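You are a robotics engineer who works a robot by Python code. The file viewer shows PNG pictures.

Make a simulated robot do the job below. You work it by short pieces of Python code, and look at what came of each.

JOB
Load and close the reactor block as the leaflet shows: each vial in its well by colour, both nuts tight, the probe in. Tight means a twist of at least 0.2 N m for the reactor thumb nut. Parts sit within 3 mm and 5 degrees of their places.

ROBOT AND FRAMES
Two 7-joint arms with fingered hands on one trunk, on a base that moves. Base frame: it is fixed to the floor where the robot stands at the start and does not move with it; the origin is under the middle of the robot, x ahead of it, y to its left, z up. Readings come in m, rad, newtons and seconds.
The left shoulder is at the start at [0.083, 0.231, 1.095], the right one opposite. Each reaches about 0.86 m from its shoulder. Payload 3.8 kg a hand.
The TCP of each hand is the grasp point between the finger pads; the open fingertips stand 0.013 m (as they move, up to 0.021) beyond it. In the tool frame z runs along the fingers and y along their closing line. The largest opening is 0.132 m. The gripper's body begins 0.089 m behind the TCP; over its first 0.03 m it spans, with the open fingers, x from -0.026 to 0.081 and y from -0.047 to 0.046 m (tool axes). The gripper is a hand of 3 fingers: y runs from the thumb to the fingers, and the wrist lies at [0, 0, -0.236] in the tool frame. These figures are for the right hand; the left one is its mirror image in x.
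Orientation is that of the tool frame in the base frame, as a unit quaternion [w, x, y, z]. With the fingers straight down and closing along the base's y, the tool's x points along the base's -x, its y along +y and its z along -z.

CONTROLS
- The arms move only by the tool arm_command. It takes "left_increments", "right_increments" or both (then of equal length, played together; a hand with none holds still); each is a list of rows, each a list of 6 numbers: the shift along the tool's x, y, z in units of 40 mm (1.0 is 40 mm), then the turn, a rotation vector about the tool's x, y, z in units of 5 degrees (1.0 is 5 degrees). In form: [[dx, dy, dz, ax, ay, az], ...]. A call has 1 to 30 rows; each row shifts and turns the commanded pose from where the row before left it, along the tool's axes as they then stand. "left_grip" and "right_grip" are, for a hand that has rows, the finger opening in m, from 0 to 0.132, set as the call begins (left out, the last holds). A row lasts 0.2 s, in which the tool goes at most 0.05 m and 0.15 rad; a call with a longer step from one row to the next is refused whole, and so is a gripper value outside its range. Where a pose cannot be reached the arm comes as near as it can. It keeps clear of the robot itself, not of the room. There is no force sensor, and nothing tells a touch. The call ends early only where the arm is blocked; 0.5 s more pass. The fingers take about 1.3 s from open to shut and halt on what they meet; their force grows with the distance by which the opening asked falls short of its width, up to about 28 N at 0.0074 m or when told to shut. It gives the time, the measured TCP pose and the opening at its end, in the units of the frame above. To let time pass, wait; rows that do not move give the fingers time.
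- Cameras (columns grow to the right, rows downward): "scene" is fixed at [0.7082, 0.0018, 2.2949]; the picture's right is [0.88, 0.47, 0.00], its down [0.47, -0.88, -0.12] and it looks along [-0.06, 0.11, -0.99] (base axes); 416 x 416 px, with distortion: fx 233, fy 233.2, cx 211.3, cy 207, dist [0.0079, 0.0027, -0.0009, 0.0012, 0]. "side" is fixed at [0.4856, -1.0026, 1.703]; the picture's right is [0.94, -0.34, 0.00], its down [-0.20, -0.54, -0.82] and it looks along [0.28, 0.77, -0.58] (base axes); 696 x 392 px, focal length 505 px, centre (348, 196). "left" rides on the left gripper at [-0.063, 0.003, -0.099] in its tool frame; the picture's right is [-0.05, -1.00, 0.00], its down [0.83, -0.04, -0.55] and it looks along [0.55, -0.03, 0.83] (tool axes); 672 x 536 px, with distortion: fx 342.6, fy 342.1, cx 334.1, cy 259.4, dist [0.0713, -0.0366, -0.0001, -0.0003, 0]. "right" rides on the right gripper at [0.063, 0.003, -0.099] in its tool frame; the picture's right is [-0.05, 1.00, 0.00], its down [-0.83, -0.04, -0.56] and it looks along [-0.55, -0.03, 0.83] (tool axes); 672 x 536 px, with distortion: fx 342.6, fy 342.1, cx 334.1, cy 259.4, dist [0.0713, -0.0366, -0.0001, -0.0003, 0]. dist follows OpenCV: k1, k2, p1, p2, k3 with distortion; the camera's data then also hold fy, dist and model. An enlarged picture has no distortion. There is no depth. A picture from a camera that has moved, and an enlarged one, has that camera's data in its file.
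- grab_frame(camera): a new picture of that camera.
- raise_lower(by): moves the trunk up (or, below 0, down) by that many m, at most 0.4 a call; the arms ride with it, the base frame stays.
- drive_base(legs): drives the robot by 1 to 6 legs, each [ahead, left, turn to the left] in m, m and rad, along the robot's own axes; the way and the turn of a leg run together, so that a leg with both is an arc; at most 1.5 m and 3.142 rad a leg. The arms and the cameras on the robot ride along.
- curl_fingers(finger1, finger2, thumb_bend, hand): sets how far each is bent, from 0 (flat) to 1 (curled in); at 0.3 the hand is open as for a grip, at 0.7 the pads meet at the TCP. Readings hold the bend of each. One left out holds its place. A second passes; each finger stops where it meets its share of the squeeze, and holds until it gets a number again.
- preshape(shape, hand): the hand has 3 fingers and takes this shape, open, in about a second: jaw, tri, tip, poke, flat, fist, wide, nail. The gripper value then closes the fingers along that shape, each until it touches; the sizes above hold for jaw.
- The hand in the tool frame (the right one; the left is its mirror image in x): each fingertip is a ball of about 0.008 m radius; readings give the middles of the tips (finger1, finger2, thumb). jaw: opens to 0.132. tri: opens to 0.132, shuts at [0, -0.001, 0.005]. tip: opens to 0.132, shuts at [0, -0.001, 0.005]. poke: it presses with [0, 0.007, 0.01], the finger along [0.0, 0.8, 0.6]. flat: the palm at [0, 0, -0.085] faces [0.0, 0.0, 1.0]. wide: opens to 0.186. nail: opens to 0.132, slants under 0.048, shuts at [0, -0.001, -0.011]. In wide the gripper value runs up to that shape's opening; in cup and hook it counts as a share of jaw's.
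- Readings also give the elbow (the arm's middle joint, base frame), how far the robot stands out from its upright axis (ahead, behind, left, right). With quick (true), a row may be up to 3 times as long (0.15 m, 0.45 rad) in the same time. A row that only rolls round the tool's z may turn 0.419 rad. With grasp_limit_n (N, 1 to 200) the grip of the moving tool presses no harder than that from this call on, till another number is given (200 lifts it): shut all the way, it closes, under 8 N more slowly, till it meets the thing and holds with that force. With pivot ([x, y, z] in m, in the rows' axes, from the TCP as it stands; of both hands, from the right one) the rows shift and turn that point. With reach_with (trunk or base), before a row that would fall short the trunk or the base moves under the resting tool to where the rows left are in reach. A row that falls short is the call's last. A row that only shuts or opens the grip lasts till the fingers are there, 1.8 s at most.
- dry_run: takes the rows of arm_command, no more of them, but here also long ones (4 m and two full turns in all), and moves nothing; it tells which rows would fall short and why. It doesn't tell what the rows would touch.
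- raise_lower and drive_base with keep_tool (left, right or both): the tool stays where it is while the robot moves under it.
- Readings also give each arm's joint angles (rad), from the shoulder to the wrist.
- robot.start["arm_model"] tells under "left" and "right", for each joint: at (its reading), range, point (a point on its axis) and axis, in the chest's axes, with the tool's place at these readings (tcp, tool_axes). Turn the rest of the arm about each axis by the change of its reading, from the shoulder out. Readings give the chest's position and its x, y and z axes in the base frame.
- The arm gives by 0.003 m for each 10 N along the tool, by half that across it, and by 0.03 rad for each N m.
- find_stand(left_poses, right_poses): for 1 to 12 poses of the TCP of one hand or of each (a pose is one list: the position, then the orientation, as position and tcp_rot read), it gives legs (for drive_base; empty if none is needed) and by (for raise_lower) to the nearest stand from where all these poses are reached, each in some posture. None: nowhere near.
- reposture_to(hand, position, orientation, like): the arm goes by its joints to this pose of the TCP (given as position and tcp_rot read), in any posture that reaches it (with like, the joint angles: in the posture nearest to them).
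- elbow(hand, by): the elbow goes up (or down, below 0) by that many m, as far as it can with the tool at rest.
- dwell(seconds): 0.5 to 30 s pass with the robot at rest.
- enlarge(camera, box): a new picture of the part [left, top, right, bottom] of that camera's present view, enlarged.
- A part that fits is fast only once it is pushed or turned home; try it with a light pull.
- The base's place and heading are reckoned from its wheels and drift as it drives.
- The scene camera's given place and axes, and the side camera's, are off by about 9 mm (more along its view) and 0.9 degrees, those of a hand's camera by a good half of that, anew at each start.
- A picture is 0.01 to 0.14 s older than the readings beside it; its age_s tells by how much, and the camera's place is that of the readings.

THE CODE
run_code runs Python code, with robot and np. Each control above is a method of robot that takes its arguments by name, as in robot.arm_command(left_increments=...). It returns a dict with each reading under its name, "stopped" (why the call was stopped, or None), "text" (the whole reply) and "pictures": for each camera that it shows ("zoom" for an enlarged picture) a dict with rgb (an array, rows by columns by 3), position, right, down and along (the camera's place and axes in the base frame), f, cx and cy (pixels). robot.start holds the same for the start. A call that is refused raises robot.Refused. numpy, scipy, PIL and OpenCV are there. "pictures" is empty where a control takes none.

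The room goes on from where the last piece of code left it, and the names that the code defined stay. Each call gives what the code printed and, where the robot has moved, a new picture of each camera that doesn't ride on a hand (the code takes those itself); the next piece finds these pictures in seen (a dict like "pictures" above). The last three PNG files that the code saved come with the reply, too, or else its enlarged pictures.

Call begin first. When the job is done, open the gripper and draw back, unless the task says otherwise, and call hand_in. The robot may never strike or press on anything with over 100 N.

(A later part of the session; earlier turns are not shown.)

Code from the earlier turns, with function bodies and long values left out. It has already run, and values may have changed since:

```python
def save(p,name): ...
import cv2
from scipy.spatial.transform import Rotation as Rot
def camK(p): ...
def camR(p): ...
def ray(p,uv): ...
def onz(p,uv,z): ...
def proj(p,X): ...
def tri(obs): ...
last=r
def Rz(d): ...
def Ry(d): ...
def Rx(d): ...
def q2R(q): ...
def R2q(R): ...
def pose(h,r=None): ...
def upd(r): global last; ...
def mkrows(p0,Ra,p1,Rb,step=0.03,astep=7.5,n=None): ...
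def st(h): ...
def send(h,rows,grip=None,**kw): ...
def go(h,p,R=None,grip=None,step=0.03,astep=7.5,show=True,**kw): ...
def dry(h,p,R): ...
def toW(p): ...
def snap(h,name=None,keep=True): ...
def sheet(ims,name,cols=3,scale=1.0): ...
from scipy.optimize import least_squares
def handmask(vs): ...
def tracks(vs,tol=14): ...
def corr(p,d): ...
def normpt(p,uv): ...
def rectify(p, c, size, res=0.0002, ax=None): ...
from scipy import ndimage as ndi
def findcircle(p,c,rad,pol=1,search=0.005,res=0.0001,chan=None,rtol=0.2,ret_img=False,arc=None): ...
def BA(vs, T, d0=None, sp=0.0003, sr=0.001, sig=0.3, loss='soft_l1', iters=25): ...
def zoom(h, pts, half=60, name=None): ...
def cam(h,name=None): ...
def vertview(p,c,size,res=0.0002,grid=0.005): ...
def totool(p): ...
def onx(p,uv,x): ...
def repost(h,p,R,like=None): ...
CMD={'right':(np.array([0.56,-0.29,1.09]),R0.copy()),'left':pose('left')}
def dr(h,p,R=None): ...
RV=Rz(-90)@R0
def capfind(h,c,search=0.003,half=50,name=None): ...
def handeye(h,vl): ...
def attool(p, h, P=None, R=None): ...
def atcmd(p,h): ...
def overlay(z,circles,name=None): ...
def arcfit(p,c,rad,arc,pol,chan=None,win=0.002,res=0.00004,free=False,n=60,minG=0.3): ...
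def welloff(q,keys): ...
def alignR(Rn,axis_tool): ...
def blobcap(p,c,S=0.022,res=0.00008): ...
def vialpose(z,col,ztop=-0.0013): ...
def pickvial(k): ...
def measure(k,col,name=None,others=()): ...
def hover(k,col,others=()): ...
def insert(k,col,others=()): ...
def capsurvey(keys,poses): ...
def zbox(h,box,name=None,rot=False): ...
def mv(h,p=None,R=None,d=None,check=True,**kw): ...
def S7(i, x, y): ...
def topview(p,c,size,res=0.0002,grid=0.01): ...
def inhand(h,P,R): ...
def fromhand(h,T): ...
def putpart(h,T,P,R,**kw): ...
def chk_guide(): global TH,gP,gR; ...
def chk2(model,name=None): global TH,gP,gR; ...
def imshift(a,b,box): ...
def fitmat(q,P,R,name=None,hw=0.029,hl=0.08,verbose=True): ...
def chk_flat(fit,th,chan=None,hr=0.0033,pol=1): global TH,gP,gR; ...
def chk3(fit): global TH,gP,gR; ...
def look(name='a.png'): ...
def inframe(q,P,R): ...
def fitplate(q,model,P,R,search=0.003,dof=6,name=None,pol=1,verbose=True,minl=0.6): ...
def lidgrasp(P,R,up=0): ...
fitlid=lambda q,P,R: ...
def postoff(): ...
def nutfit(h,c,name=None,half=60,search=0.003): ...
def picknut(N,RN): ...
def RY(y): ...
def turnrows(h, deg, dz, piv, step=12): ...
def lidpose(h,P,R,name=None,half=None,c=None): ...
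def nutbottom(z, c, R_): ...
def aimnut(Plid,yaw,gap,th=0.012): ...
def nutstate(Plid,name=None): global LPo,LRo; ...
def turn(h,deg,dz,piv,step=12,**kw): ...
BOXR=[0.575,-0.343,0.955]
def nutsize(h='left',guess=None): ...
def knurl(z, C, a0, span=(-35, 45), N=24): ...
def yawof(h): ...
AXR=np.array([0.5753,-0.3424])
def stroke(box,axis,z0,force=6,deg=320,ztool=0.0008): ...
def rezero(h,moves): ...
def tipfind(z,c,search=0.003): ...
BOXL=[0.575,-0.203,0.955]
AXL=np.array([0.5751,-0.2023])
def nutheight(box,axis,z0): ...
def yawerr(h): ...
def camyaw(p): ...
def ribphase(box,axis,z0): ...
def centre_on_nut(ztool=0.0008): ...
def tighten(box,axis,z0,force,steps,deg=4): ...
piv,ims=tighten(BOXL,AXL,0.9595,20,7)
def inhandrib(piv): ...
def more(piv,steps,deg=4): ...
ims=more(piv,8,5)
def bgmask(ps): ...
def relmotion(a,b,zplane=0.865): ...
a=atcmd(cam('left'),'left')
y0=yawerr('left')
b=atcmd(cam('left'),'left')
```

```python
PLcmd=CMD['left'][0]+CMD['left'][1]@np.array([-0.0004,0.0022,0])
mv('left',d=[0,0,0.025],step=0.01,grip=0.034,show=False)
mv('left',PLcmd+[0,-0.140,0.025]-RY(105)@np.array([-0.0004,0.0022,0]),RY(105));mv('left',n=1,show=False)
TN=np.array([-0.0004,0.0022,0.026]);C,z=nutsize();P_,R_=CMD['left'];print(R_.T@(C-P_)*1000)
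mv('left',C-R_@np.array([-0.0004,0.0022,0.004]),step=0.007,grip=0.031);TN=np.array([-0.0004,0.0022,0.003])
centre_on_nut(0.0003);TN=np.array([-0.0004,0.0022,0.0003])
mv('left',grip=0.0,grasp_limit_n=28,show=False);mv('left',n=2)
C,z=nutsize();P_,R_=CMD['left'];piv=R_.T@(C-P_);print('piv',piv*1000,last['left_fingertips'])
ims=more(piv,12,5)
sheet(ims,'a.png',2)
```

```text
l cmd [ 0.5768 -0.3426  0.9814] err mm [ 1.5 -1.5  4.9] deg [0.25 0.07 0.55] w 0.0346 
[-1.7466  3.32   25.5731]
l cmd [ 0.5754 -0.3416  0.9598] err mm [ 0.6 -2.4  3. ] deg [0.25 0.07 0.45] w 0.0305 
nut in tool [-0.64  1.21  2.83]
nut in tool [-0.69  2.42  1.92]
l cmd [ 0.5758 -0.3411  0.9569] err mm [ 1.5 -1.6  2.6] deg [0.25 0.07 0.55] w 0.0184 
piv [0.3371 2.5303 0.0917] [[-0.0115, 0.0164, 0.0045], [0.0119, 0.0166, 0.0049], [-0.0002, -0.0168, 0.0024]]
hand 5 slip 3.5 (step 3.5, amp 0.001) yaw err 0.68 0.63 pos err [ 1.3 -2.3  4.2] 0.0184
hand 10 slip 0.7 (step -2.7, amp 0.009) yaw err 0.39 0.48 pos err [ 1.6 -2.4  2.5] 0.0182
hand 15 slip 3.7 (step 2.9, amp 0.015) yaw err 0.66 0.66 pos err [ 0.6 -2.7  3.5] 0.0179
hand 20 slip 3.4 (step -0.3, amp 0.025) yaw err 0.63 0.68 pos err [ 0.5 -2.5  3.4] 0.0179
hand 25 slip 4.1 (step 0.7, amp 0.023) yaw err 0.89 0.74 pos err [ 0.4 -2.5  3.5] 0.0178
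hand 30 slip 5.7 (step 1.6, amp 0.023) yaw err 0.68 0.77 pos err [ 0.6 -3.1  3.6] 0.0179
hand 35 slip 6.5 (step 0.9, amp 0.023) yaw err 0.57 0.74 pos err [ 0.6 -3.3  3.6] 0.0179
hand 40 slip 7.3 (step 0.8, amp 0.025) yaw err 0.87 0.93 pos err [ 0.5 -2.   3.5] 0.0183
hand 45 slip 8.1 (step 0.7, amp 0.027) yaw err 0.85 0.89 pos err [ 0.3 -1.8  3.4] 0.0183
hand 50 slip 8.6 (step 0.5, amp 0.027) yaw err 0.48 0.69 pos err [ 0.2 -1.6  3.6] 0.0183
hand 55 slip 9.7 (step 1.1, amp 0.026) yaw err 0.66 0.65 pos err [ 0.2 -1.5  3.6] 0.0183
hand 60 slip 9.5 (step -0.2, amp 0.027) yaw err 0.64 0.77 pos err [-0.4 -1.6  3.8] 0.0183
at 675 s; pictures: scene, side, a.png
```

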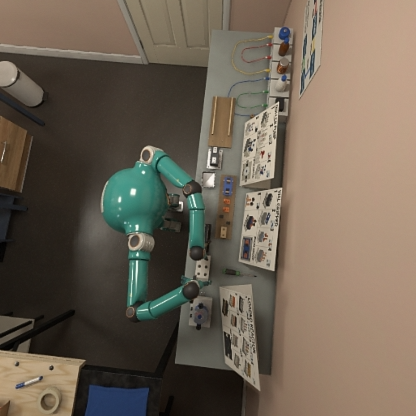

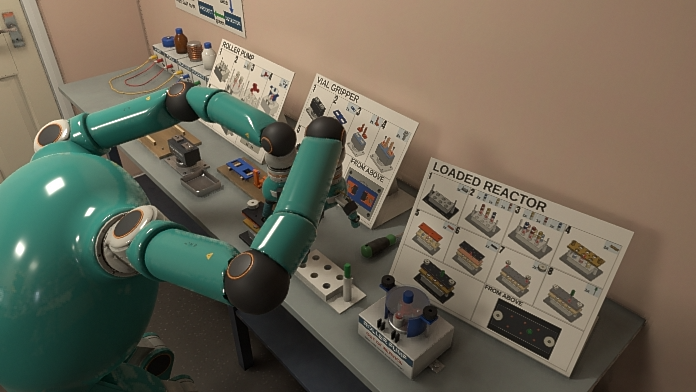

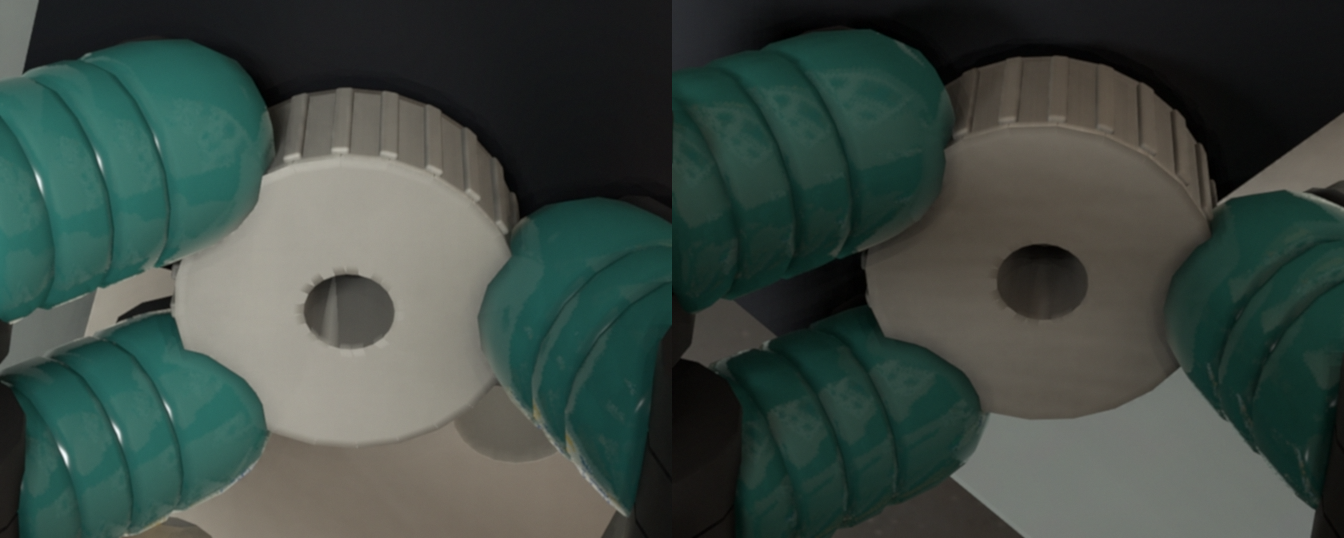

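```python
ims=more(piv,12,5)
a=atcmd(cam('left'),'left');y0=yawerr('left')
mv('left',grip=0.030);mv('left',n=1)
b=atcmd(cam('left'),'left');print(y0,yawerr('left'));x=relmotion(a,b)
sheet(ims+[a,b],'a.png',2)
```

```text
hand 5 slip -0.0 (step -0.0, amp 0.028) yaw err 0.74 0.72 pos err [-0.5 -1.5  3.8] 0.0182
hand 10 slip 0.4 (step 0.4, amp 0.025) yaw err 0.65 0.69 pos err [-0.6 -1.5  3.6] 0.0182
hand 15 slip 2.3 (step 2.0, amp 0.016) yaw err 0.73 0.78 pos err [-0.9 -1.7  3.3] 0.0182
hand 20 slip 2.8 (step 0.5, amp 0.021) yaw err 0.81 0.91 pos err [-1.1 -1.5  3.3] 0.0182
hand 25 slip 3.8 (step 1.0, amp 0.030) yaw err 0.94 0.91 pos err [-1.1 -1.4  3.3] 0.0182
hand 30 slip 4.3 (step 0.5, amp 0.029) yaw err 0.72 0.80 pos err [-0.7 -1.9  3.3] 0.0182
hand 35 slip 4.9 (step 0.6, amp 0.018) yaw err 1.01 0.87 pos err [-0.7 -1.9  3.1] 0.0182
hand 40 slip 5.7 (step 0.8, amp 0.025) yaw err 0.78 0.93 pos err [-0.8 -1.6  3.3] 0.0182
hand 45 slip 8.7 (step 3.0, amp 0.026) yaw err 0.97 0.97 pos err [-1.2 -0.9  5. ] 0.0179
hand 50 slip 2.7 (step -6.0, amp 0.008) yaw err 0.26 0.38 pos err [-2.4 -1.8  4. ] 0.0169
hand 55 slip -2.2 (step -4.9, amp 0.001) yaw err 0.40 0.46 pos err [-3.6 -1.3  3.1] 0.0163
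hand 60 slip -2.3 (step -0.2, amp 0.007) yaw err 0.79 0.78 pos err [-3.6 -1.4  3.7] 0.0161
l cmd [ 0.5731 -0.3446  0.9569] err mm [-0.5 -3.1  4.6] deg [ 0.04 -0.25  0.34] w 0.0307 
l cmd [ 0.5731 -0.3446  0.9569] err mm [-0.7 -3.2  4.6] deg [ 0.04 -0.25  0.34] w 0.0304 
0.7932369800807317 0.3361395725023125
n 116 med res 0.41 shift mm [ 3.68 -1.97  0.73] turn deg [-0.461 -0.131 -0.515] => N m 0.3
at 689 s; pictures: scene, side, a.png
```

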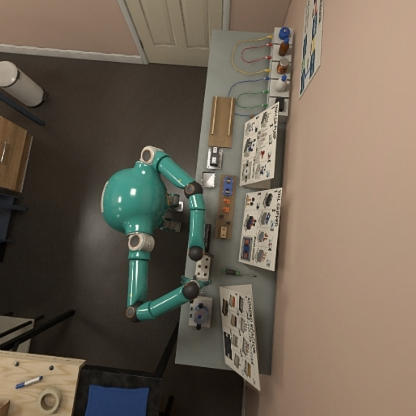

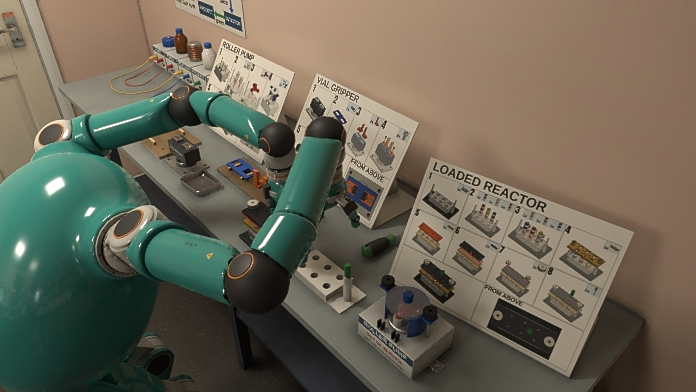

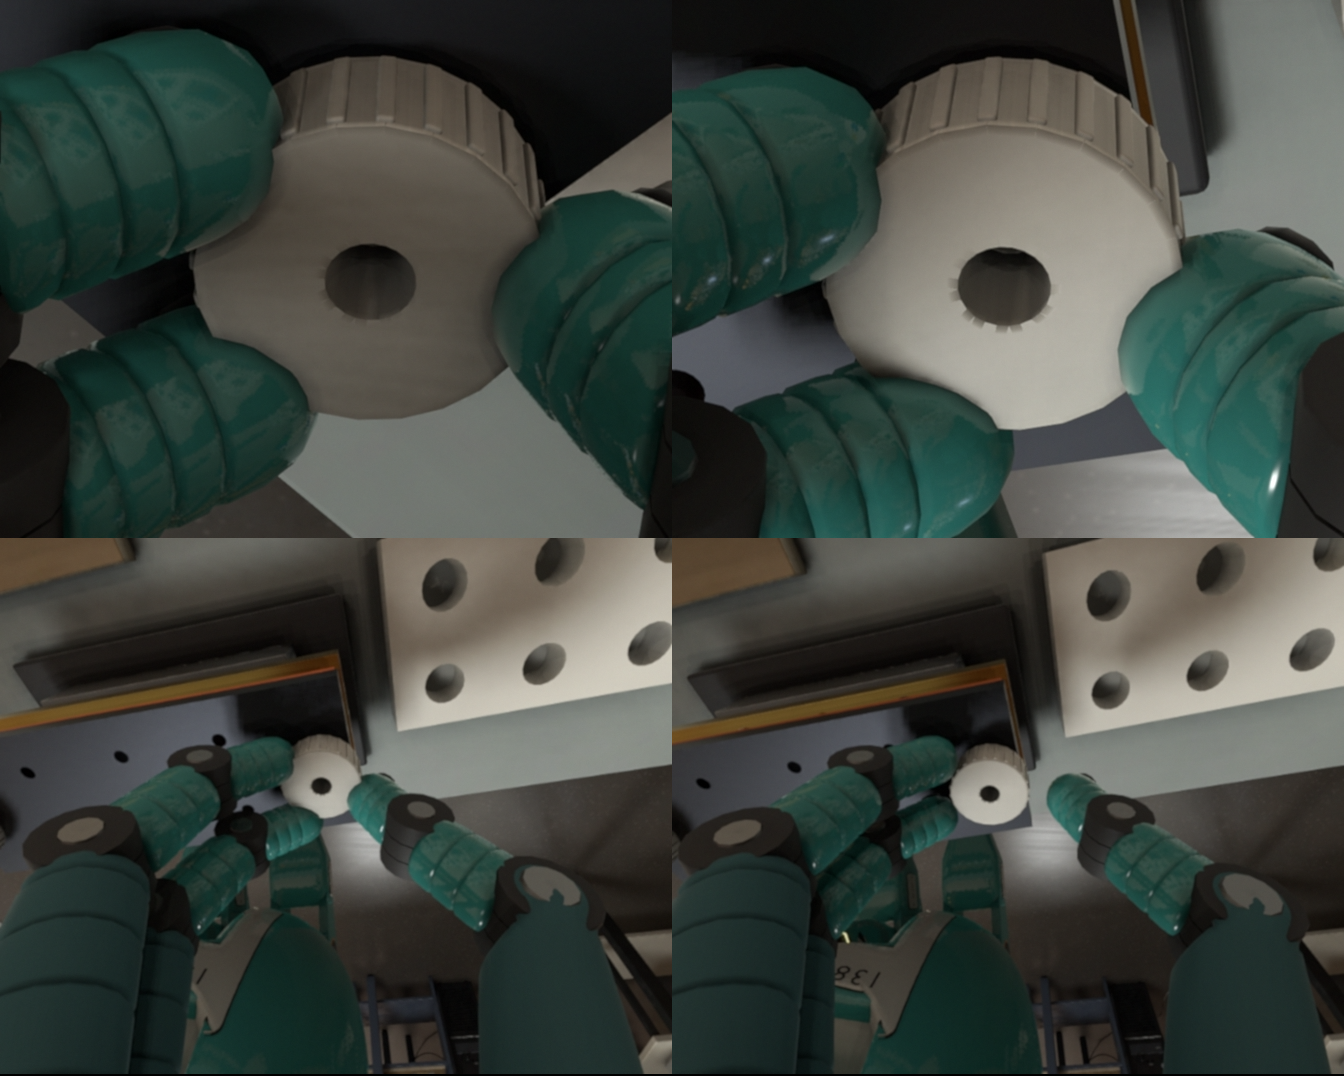

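```python
def ribtop(box,axis,z0):
    # rib phase from the bright rib ends just under the top edge, middle sector only
    zr=atcmd(zoom('right',box,22),'right');f=findcircle(zr,[axis[0],axis[1],z0],0.00335,search=0.002,res=0.00005)
    o,v=ray(zr,f['uv']);H=o+(axis[1]-o[1])/v[1]*v
    th=np.radians(-90+np.linspace(-24,24,481));g=zr['rgb'].astype(float).mean(2);s=[]
    for dz in np.linspace(0.0,0.003,16):
        uv=proj(zr,H+np.c_[0.0132*np.cos(th),0.0132*np.sin(th),-dz+0*th]);s.append(ndi.map_coordinates(g,[uv[:,1],uv[:,0]],order=1))
    s=np.array(s);s=s/ndi.gaussian_filter1d(s,60,axis=1)-1
    return s,zr
def ribshift(s0,s1):
    sc=[np.sum(s0[:,100:381]*s1[:,100-k:381-k]) for k in range(-30,101)];return (np.argmax(sc)-30)*0.1
def prove(box,axis,z0,n=6,deg=2.5):
    mv('left',grip=0.0,grasp_limit_n=28,show=False);mv('left',n=2,show=False)
    C,z=nutsize();P_,R_=CMD['left'];piv=R_.T@(C-P_);print('piv',piv*1000,'w',last['left_grip_width'],'yaw err',yawerr('left').round(2))
    s0,zr0=ribtop(box,axis,z0);tot=0
    for i in range(n):
        rows,new=turnrows('left',deg,0,piv,2);send('left',rows+[[0]*6]);CMD['left']=new
        s1,zr=ribtop(box,axis,z0);tot+=ribshift(s0,s1);s0=s1;p=cam('left')
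        print('hand %.1f nut %.1f yaw err %.2f %.2f'%((i+1)*deg,tot,yawerr('left'),camyaw(p)),((pose('left')[0]-CMD['left'][0])*1000).round(1))
    a=atcmd(cam('left'),'left');y0=yawerr('left')
    mv('left',grip=0.030,show=False);mv('left',n=1,show=False)
    b=atcmd(cam('left'),'left');print('release',round(y0,2),yawerr('left').round(2));x=relmotion(a,b)
    s1,zr1=ribtop(box,axis,z0);print('spring back',ribshift(s0,s1))
    return [zr0,zr]
TN=np.array([-0.0004,0.0022,0.001]);centre_on_nut(0.001)
turn('left',-(97-yawof('left')),0,TN,step=15)
centre_on_nut(0.0003)
ims=prove(BOXR,AXR,0.9592);sheet(ims,'a.png',2)
```

```text
nut in tool [-0.67  4.39  1.3 ]
nut in tool [0.01 3.08 1.47]
turn -112.0 err mm [-0.4 -2.   5. ] deg [ 0.23 -0.11  0.4 ] q7 1.58 w 0.0304
nut in tool [0.04 1.04 0.12]
nut in tool [0.26 2.   0.65]
piv [-1.15    2.1629 -0.1045] w 0.017 yaw err -0.01
hand 2.5 nut 1.9 yaw err 0.38 0.52 [ 0.7 -3.3  4. ]
hand 5.0 nut 5.6 yaw err 0.15 0.20 [ 0.6 -3.2  4. ]
hand 7.5 nut 6.1 yaw err 0.49 0.47 [ 0.6 -3.4  4.1]
hand 10.0 nut 7.0 yaw err 0.60 0.71 [ 0.6 -3.   4. ]
hand 12.5 nut 7.1 yaw err 0.56 0.48 [ 0.6 -3.   4. ]
hand 15.0 nut 7.3 yaw err 0.61 0.51 [ 0.7 -3.1  4. ]
release 0.61 0.04
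n 73 med res 0.41 shift mm [-0.22  0.84 -0.52] turn deg [-0.079 -0.245 -0.432] => N m 0.25
spring back -0.4
at 700 s; pictures: scene, side, a.png
```

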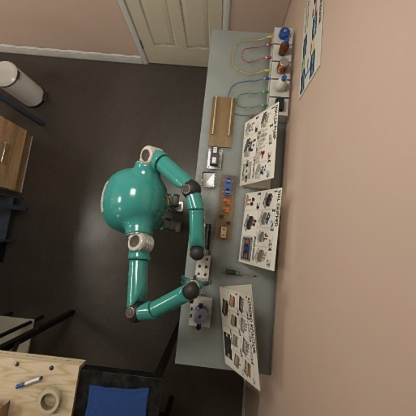

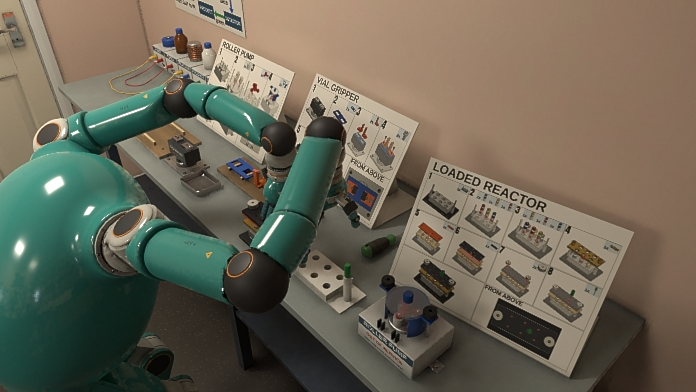

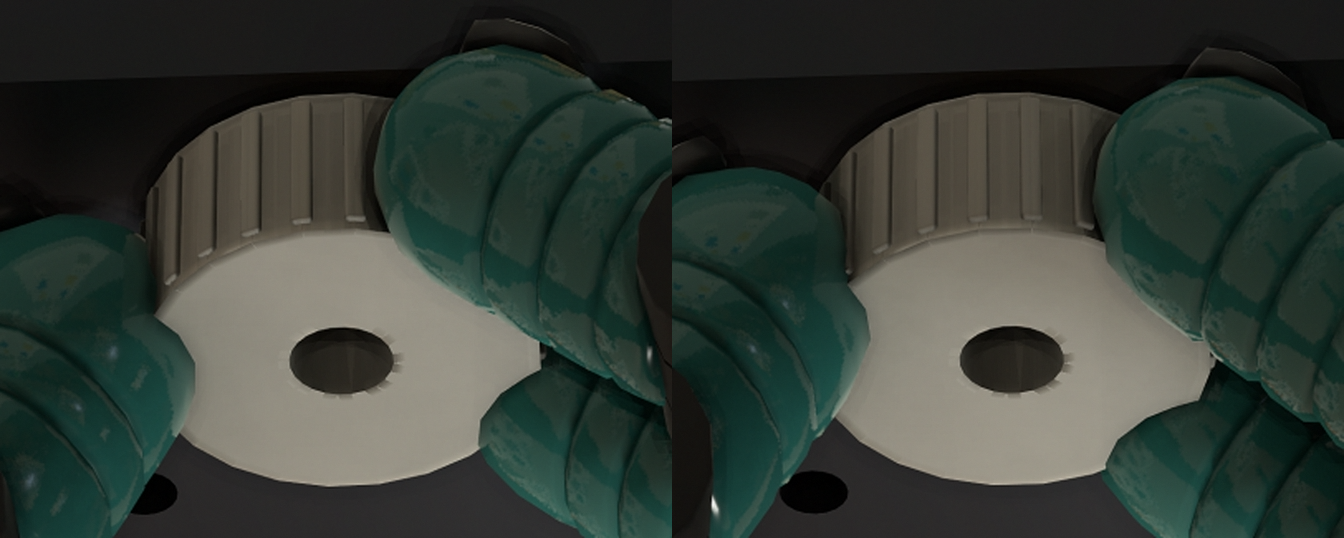

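```python
def ribtop(box,axis,z0):
    zr=atcmd(zoom('right',box,22),'right');f=findcircle(zr,[axis[0],axis[1],z0],0.00335,search=0.002,res=0.00005)
    o,v=ray(zr,f['uv']);H=o+(axis[1]-o[1])/v[1]*v
    ang=np.linspace(-45,45,901);th=np.radians(-90+ang);a=zr['rgb'].astype(float);g=a.mean(2);teal=ndi.binary_dilation(a[...,1]-a[...,0]>3,iterations=14).astype(float);s=[];m=[]
    for dz in np.linspace(0.0,0.003,16):
        uv=proj(zr,H+np.c_[0.0132*np.cos(th),0.0132*np.sin(th),-dz+0*th]);s.append(ndi.map_coordinates(g,[uv[:,1],uv[:,0]],order=1));m.append(ndi.map_coordinates(teal,[uv[:,1],uv[:,0]],order=0))
    s=np.array(s);ok=np.array(m).max(0)<0.5
    s=(s/ndi.gaussian_filter1d(s,30,axis=1)-1)*ok
    return s,zr
def ribshift(s0,s1):
    sc=[np.sum(s0[:,100:801]*s1[:,100-k:801-k]) for k in range(-50,91)];return (np.argmax(sc)-50)*0.1
def prove(box,axis,z0,n=6,deg=2.5,force=200):
    mv('left',grip=0.0,grasp_limit_n=force,show=False);mv('left',n=4,show=False)
    C,z=nutsize();P_,R_=CMD['left'];piv=R_.T@(C-P_);print('piv',piv*1000,'w',last['left_grip_width'],'yaw err',yawerr('left').round(2),last['left_fingertips'])
    s0,zr0=ribtop(box,axis,z0);tot=0;e0=pose('left')[0]-CMD['left'][0]
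    for i in range(n):
        rows,new=turnrows('left',deg,0,piv,2);send('left',rows+[[0]*6]);CMD['left']=new
        s1,zr=ribtop(box,axis,z0);tot+=ribshift(s0,s1);s0=s1;p=cam('left');T=np.array(last['left_fingertips'])
        print('hand %.1f nut %.1f yaw err %.2f %.2f'%((i+1)*deg,tot,yawerr('left'),camyaw(p)),((pose('left')[0]-CMD['left'][0])*1000).round(1),(T[:,1]*1000).round(1))
        if abs(T[0,1]-T[1,1])>0.007: break
    a=atcmd(cam('left'),'left');y0=yawerr('left')
    mv('left',grip=0.030,show=False);mv('left',n=1,show=False)
    b=atcmd(cam('left'),'left');print('release',round(y0,2),yawerr('left').round(2));x=relmotion(a,b)
    s1,zr1=ribtop(box,axis,z0);print('spring back',ribshift(s0,s1))
    return [zr0,zr]
upd(robot.curl_fingers(hand='left')) if 0 else None
turn('left',-(100-yawof('left')),0,TN,step=15)
centre_on_nut(0.0)
ims=prove(BOXR,AXR,0.9592,n=8,deg=4);sheet(ims,'a.png',2)
```

```text
turn -17.999999999999986 err mm [-0.4 -1.5  4.3] deg [ 0.09  0.07 -0.09] q7 1.623 w 0.0301
nut in tool [0.29 1.82 0.55]
nut in tool [-0.74  2.6  -0.48]
piv [-1.5288  2.4158 -1.084 ] w 0.0192 yaw err 0.01 [[-0.0118, 0.0181, 0.0044], [0.0117, 0.0144, 0.0036], [0.0001, -0.0161, 0.0029]]
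hand 4.0 nut 0.0 yaw err 0.22 0.23 [-0.1 -3.3  2.9] [ 17.   14.4 -16.1]
hand 8.0 nut 0.8 yaw err 0.47 0.51 [ 0.1 -2.9  3. ] [ 17.   14.4 -16.1]
hand 12.0 nut 1.3 yaw err 0.43 0.53 [ 1.3 -3.6  4.1] [ 17.   13.4 -16.1]
hand 16.0 nut 1.5 yaw err 0.74 0.83 [ 1.2 -3.9  4.3] [ 17.   13.4 -16.1]
hand 20.0 nut 1.7 yaw err 0.57 0.65 [ 1.1 -3.4  3.3] [ 17.   13.4 -16.1]
hand 24.0 nut 1.9 yaw err 0.74 0.72 [ 1.2 -3.1  3.4] [ 17.   13.4 -16.1]
hand 28.0 nut 2.1 yaw err 1.08 1.08 [ 1.1 -3.4  3.4] [ 17.   12.6 -16.1]
hand 32.0 nut 1.6 yaw err 0.30 0.35 [-1.2 -5.6  3.4] [ 17.8  10.2 -16.1]
release 0.3 -0.02
n 44 med res 0.29 shift mm [0.67 2.82 0.71] turn deg [ 0.115 -0.05  -0.328] => N m 0.19
spring back -0.2
at 712 s; pictures: scene, side, a.png
```

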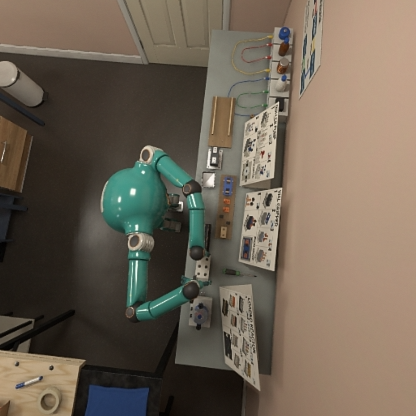

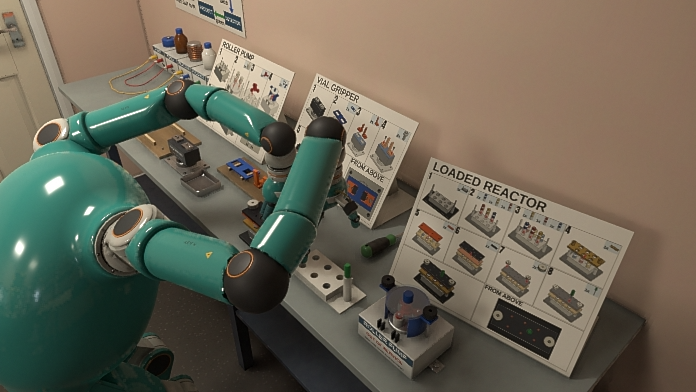

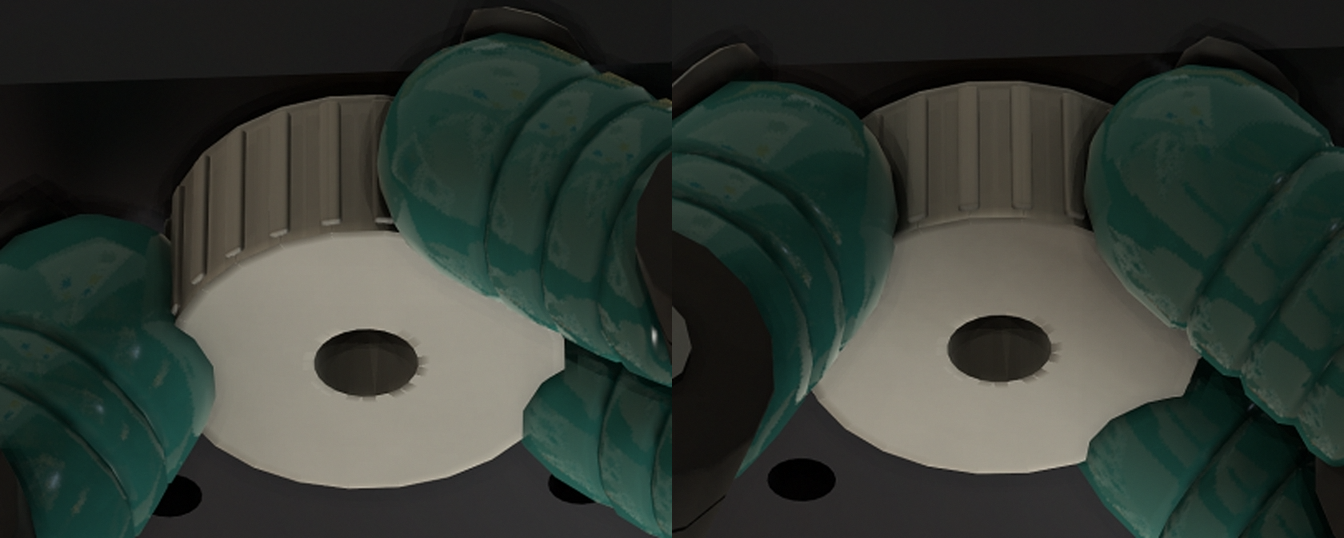

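```python
C,z=nutsize();PRcmd=C.copy()
mv('left',d=[0,0,0.025],step=0.01,grip=0.034,show=False)
mv('left',PRcmd+[0,0.140,0.026]-RY(104)@np.array([-0.0004,0.0022,0]),RY(104));mv('left',n=1,show=False)
TN=np.array([-0.0004,0.0022,0.026]);C,z=nutsize();P_,R_=CMD['left'];print(R_.T@(C-P_)*1000)
mv('left',C-R_@np.array([-0.0004,0.0022,0.004]),step=0.007,grip=0.031);TN=np.array([-0.0004,0.0022,0.003])
centre_on_nut(0.0003);TN=np.array([-0.0004,0.0022,0.0003])
ims=prove(BOXL,AXL,0.9594,n=9,deg=4);sheet(ims,'a.png',2)
```

```text
l cmd [ 0.578  -0.2011  0.9819] err mm [-0.1 -3.2  4.2] deg [ 0.22 -0.26  0.06] w 0.0344 
[-0.6958  1.8952 26.365 ]
l cmd [ 0.5782 -0.2007  0.9596] err mm [-2.4 -1.9  2.7] deg [ 0.31 -0.19 -0.09] w 0.0299 
nut in tool [0.9  1.63 2.81]
nut in tool [-0.33  2.22  1.68]
piv [-0.7396  2.4488  0.2851] w 0.0157 yaw err -0.19 [[-0.0126, 0.0164, 0.0053], [0.0128, 0.0155, 0.0039], [-0.0006, -0.0141, 0.0033]]
hand 4.0 nut 0.4 yaw err 0.27 0.28 [-1.6 -1.7  2.7] [ 16.6  15.5 -14.1]
hand 8.0 nut 1.6 yaw err 0.47 0.47 [-1.7 -1.8  2.7] [ 16.6  15.5 -14.1]
hand 12.0 nut 2.5 yaw err 0.82 0.85 [ 0.4 -1.8  3.9] [ 16.6  13.7 -14.1]
hand 16.0 nut 6.0 yaw err 0.84 0.93 [ 0.5 -1.8  3.9] [ 16.6  14.3 -14.1]
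hand 20.0 nut 10.1 yaw err 0.65 0.65 [ 0.4 -1.9  3.8] [ 16.6  14.3 -14.1]
hand 24.0 nut 13.6 yaw err 0.57 0.70 [ 0.5 -1.8  3.8] [ 16.6  14.3 -14.1]
hand 28.0 nut 17.0 yaw err 0.90 0.89 [-1.1 -2.2  4.1] [ 16.6  14.3 -14.1]
hand 32.0 nut 19.7 yaw err 0.92 0.95 [-1.  -2.5  4.3] [ 17.9  14.3 -14.1]
hand 36.0 nut 19.4 yaw err 0.71 0.66 [ 0.1 -3.3  3.7] [ 17.9  12.8 -14.1]
release 0.71 0.3
n 55 med res 0.13 shift mm [ 0.29  1.02 -0.05] turn deg [ 0.064 -0.143 -0.338] => N m 0.2
spring back -0.5
at 727 s; pictures: scene, side, a.png
```

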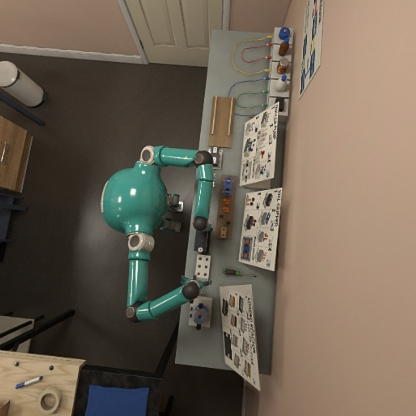

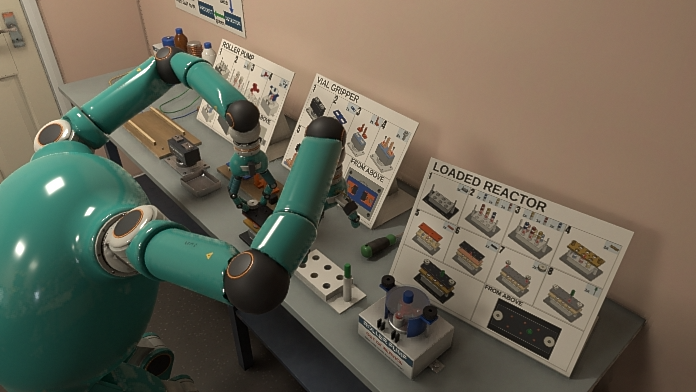

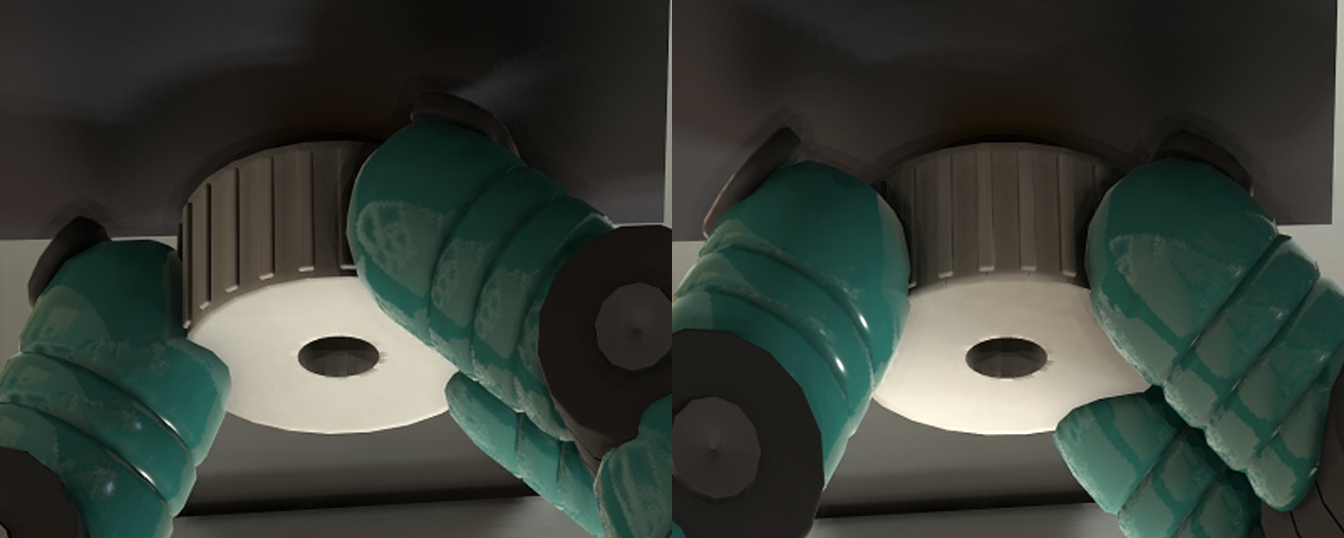

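```python
centre_on_nut(0.0005)
turn('left',-(104-yawof('left')),0,TN,step=15)
centre_on_nut(0.0002)
ims=prove(BOXL,AXL,0.9594,n=8,deg=4);sheet(ims,'a.png',2)
```

```text
nut in tool [-0.96  3.26  0.44]
nut in tool [-0.64  1.88  1.31]
turn -36.0 err mm [-0.1 -1.9  5.7] deg [-0.11 -0.4   0.01] q7 1.824 w 0.0295
nut in tool [-0.04  1.8   0.19]
nut in tool [-0.05  1.8   0.17]
piv [-0.4306  2.2276 -0.4418] w 0.0179 yaw err -0.09 [[-0.0126, 0.0163, 0.0056], [0.0123, 0.0154, 0.005], [0.0001, -0.0157, 0.0025]]
hand 4.0 nut 0.1 yaw err 0.17 0.23 [-1.4 -3.4  4.3] [ 16.3  13.8 -15.7]
hand 8.0 nut 0.2 yaw err 0.32 0.41 [-1.7 -3.7  4.3] [ 16.3  13.8 -15.7]
hand 12.0 nut 0.3 yaw err 0.15 0.38 [-0.7 -3.3  2.5] [ 16.3  12.5 -15.7]
hand 16.0 nut 0.5 yaw err 0.43 0.54 [-0.7 -3.6  2.5] [ 16.3  12.5 -15.7]
hand 20.0 nut 0.7 yaw err 0.65 0.71 [-0.7 -3.5  2.6] [ 16.3  12.5 -15.7]
hand 24.0 nut 0.9 yaw err 0.57 0.55 [-0.7 -3.4  2.6] [ 16.3  12.5 -15.7]
hand 28.0 nut 1.2 yaw err 0.90 1.12 [-1.5 -3.1  4.5] [ 16.3  12.5 -15.7]
hand 32.0 nut 1.3 yaw err 0.60 0.62 [-2.4 -4.8  3.1] [ 18.4  12.1 -15.7]
release 0.6 -0.05
n 65 med res 0.18 shift mm [ 0.15  1.53 -0.17] turn deg [-0.023  0.029 -0.778] => N m 0.45
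spring back -0.7000000000000001
at 740 s; pictures: scene, side, a.png
```

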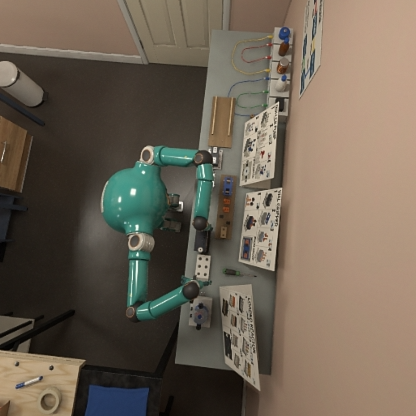

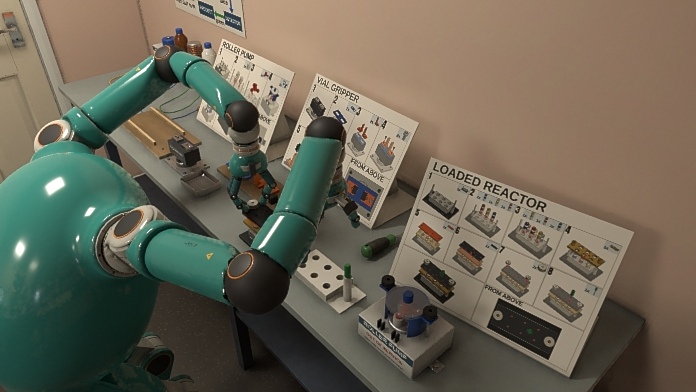

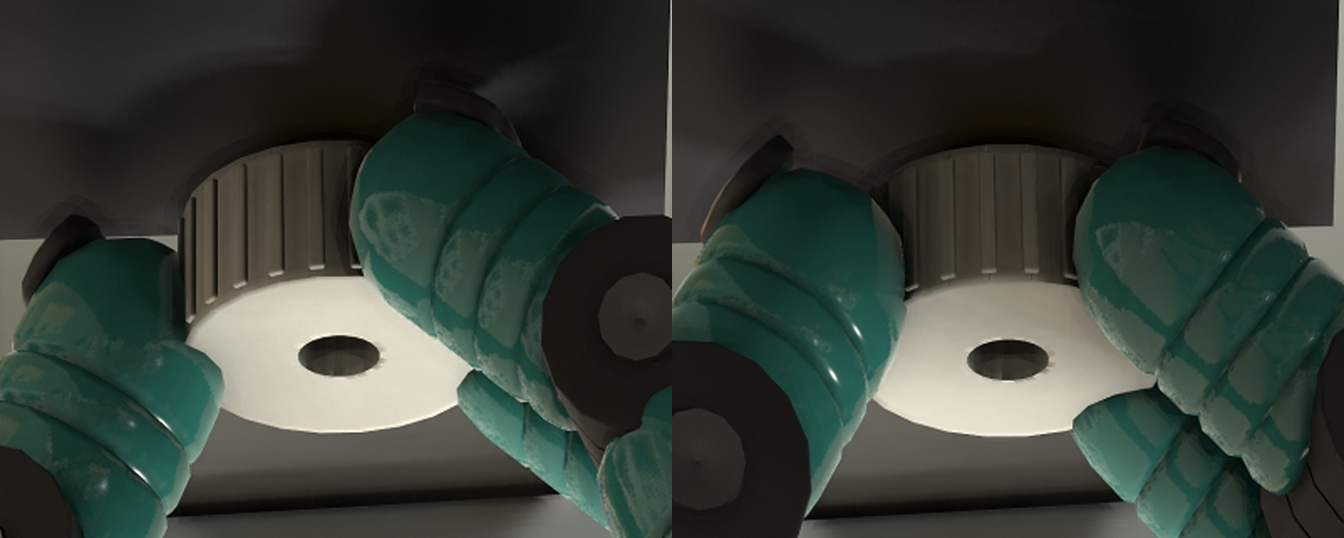

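```python
mv('left',d=[0,0,0.035],step=0.01,grip=0.034,show=False)
upd(robot.preshape(shape='jaw',hand='left'))
rezero('left',[dict(p=[0.575,-0.15,1.01],R=RY(90),grip=0.13),dict(p=[0.575,-0.06,1.01]),dict(p=[0.575,-0.08,0.99])])
rezero('right',[dict(p=[0.58,-0.50,1.04],R=RY(45)),dict(p=[0.59,-0.50,1.05],R=RY(0)),dict(p=[0.60,-0.53,1.04])])
PV=[]
for p,R in [([0.60,-0.535,1.04],RY(0)),([0.595,-0.49,1.03],RY(0)),([0.59,-0.50,1.02],RY(-60)),([0.585,-0.47,1.0],RY(-90))]:
    mv('right',p,R);mv('right',n=1,show=False);PV.append(atcmd(zoom('right',[0.595,-0.535,0.945],80),'right'))
sheet(PV,'a.png',2)
```

```text
err [[-1.4, -3.8, 3.3], [-0.8, -2.1, 5.5], [-1.8, -4.3, 4.1]] [ 0.3065 -0.2973 -0.0521]
err [[-1.1, 0.4, 1.7], [-1.4, -0.2, 0.8], [0.6, -0.5, 0.9]] [ 0.2028  0.019  -0.2432]
r cmd [ 0.6   -0.535  1.04 ] err mm [ 0.6 -0.6 -0.4] deg [ 0.36  0.05 -0.33] w 0.1311 
r cmd [ 0.595 -0.49   1.03 ] err mm [-0.8 -0.  -1. ] deg [ 0.13  0.09 -0.33] w 0.1311 
r cmd [ 0.59 -0.5   1.02] err mm [ 0.1 -0.6  0.3] deg [ 0.09 -0.08 -0.52] w 0.1311 
r cmd [ 0.585 -0.47   1.   ] err mm [-0.3 -1.1 -0. ] deg [ 0.22 -0.13 -0.33] w 0.1311
at 757 s; pictures: scene, side, a.png
```

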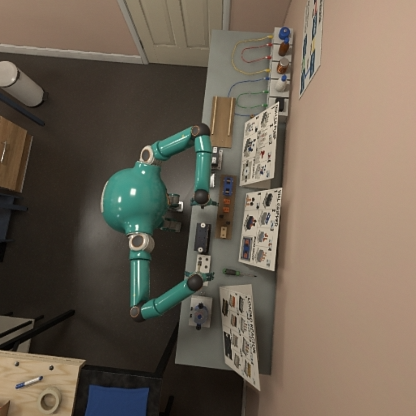

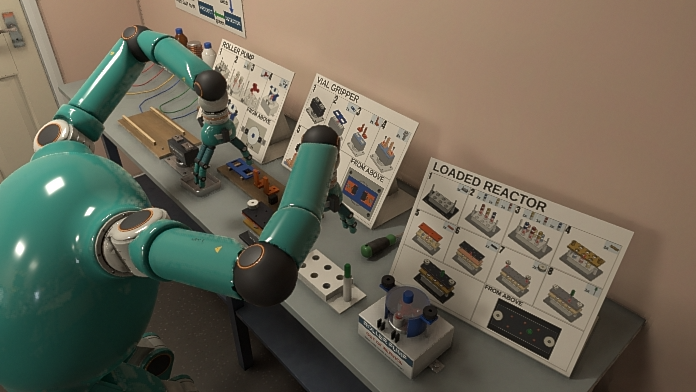

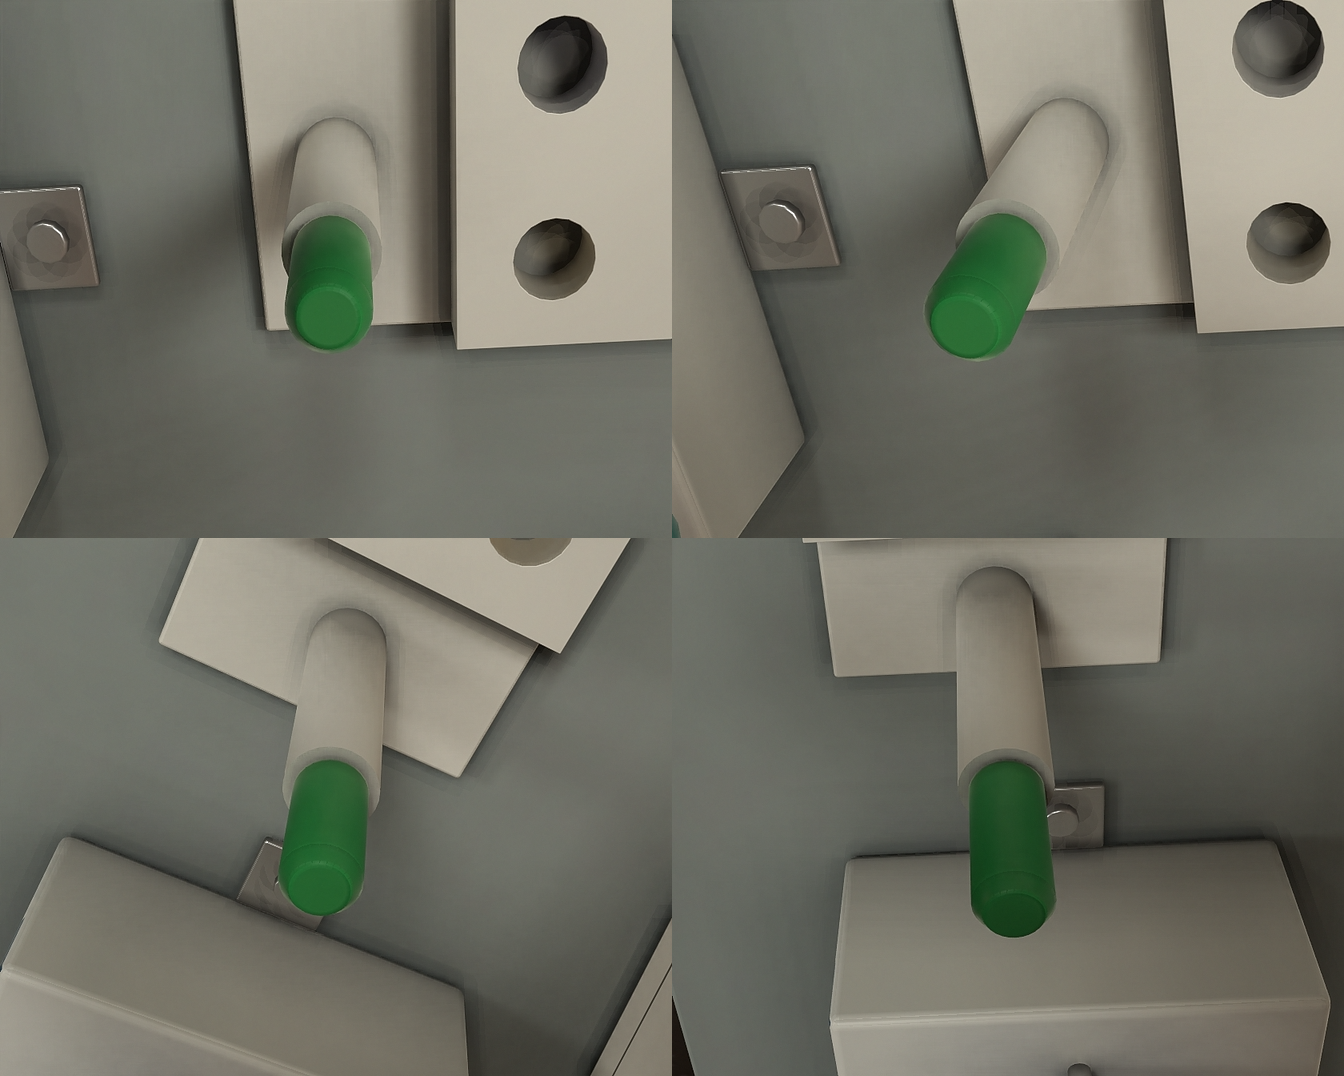

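```python
PT,e=tri([(PV[0],(327,318)),(PV[1],(966-672,328)),(PV[2],(321,887-538)),(PV[3],(1014-672,915-538))]);print(PT,e)
sheet([vertview(PV[3],PT-[0,0,0.045],(0.04,0.12),0.00015),vertview(PV[2],PT-[0,0,0.045],(0.04,0.12),0.00015)],'a.png',2)
```

```text
[ 0.5946 -0.5365  0.9704] [0.0007134013127028832, 0.0007288975620028675, 0.0005137329587491477, 0.0004616081461214676]
at 757 s; pictures: a.png
```

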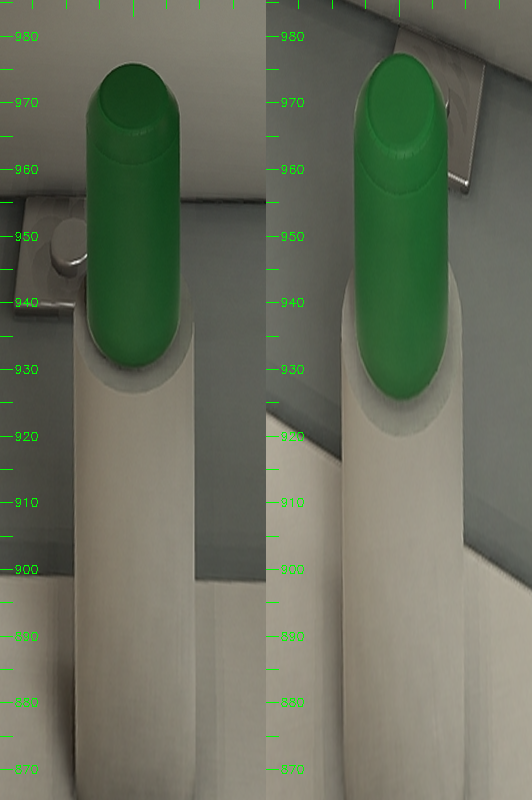

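```python
mv('right',[0.592,-0.50,1.01],RV,show=False)
upd(robot.preshape(shape='tri',hand='right'))
mv('right',[PT[0]-0.003,PT[1],1.0],RV,grip=0.026)
def green(a): return a[...,1]-0.5*(a[...,0]+a[...,2])
def handletop(name=None,c=None):
    c=PT if c is None else c
    z=atcmd(zoom('right',c-[0,0,0.005],50),'right')
    a=CMD['right'][1]@np.array([-1.,0,0]);ang=np.degrees(np.arctan2(-a[0],-a[1]))
    # far rim of the flat top against the background
    f=arcfit(z,c,0.005,(ang-40,ang+40),-1,green,win=0.003)
    if name: overlay(z,[(f['c'],0.005,(255,0,255))],name)
    P_,R_=CMD['right'];t=R_.T@(f['c']-P_);print('handle top in tool',(t*1000).round(2),f['inl']);return t
t=handletop()
mv('right',[PT[0]-0.003,PT[1],0.9645],step=0.008);t=handletop('a.png')
```

```text
r cmd [ 0.5916 -0.5365  1.    ] err mm [-0.7  0.4 -1.1] deg [ 0.38 -0.16 -0.17] w 0.0991 
handle top in tool [-0.23  3.31 29.6 ] 1.0
r cmd [ 0.5916 -0.5365  0.9645] err mm [-0.1  0.1 -0.9] deg [ 0.32 -0.06 -0.17] w 0.0271 
handle top in tool [-0.09  3.15 -5.9 ] 1.0
at 762 s; pictures: scene, side, a.png
```

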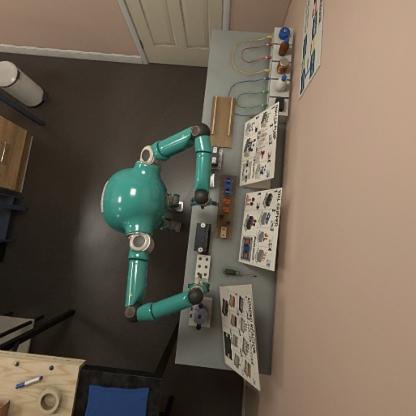

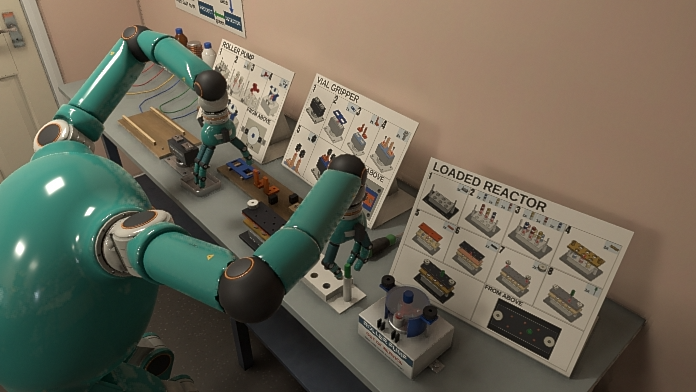

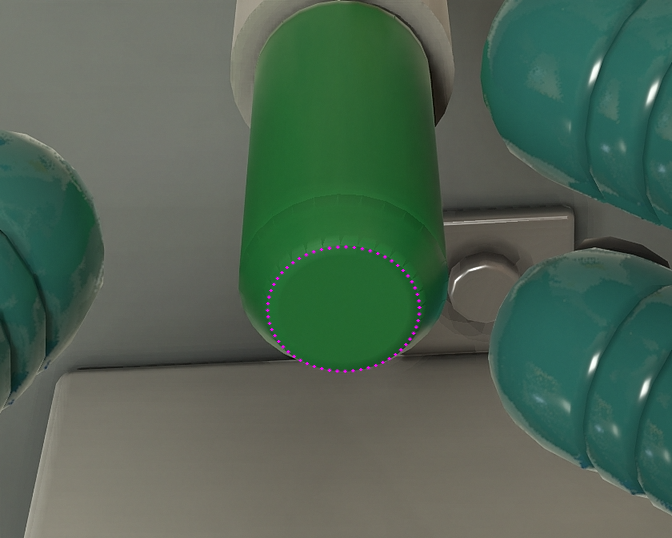

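```python
mv('right',grip=0.0,grasp_limit_n=7);mv('right',n=2);print(last['right_fingertips']);t=handletop('a.png')
mv('right',d=[0,0,0.04],step=0.006);ims=[zoom('right',CMD['right'][0]-[0,0,0.035],70)]
mv('right',d=[0,0,0.045],step=0.008);ims.append(zoom('right',CMD['right'][0]-[0,0,0.045],70))
t=handletop(None,CMD['right'][0]+[0.003,0,0.0059])
zl=atcmd(zoom('left',[0.5946,-0.5365,0.98],60),'left');ims.append(zl)
ims.append(zbox('side',[290,190,410,310]))
sheet(ims,'b.png',2)
```

```text
r cmd [ 0.5916 -0.5365  0.9645] err mm [-0.1  0.  -0.9] deg [ 0.32 -0.06 -0.17] w 0.0053 
r cmd [ 0.5916 -0.5365  0.9645] err mm [-0.2  0.1 -1. ] deg [ 0.32 -0.06 -0.17] w 0.0044 
[[0.0119, 0.0111, 0.0051], [-0.0113, 0.0106, 0.0058], [0.0001, -0.0097, 0.0036]]
handle top in tool [-0.74  4.49 -5.9 ] 1.0
r cmd [ 0.5916 -0.5365  1.0045] err mm [-0.1 -0.5 -0.2] deg [ 0.48 -0.09 -0.17] w 0.0044 
r cmd [ 0.5916 -0.5365  1.0495] err mm [-2.2 -0.1 -0.7] deg [ 0.48 -0.09 -0.17] w 0.0035 
handle top in tool [-0.41  4.4  -5.9 ] 1.0
at 767 s; pictures: scene, side, a.png, b.png
```

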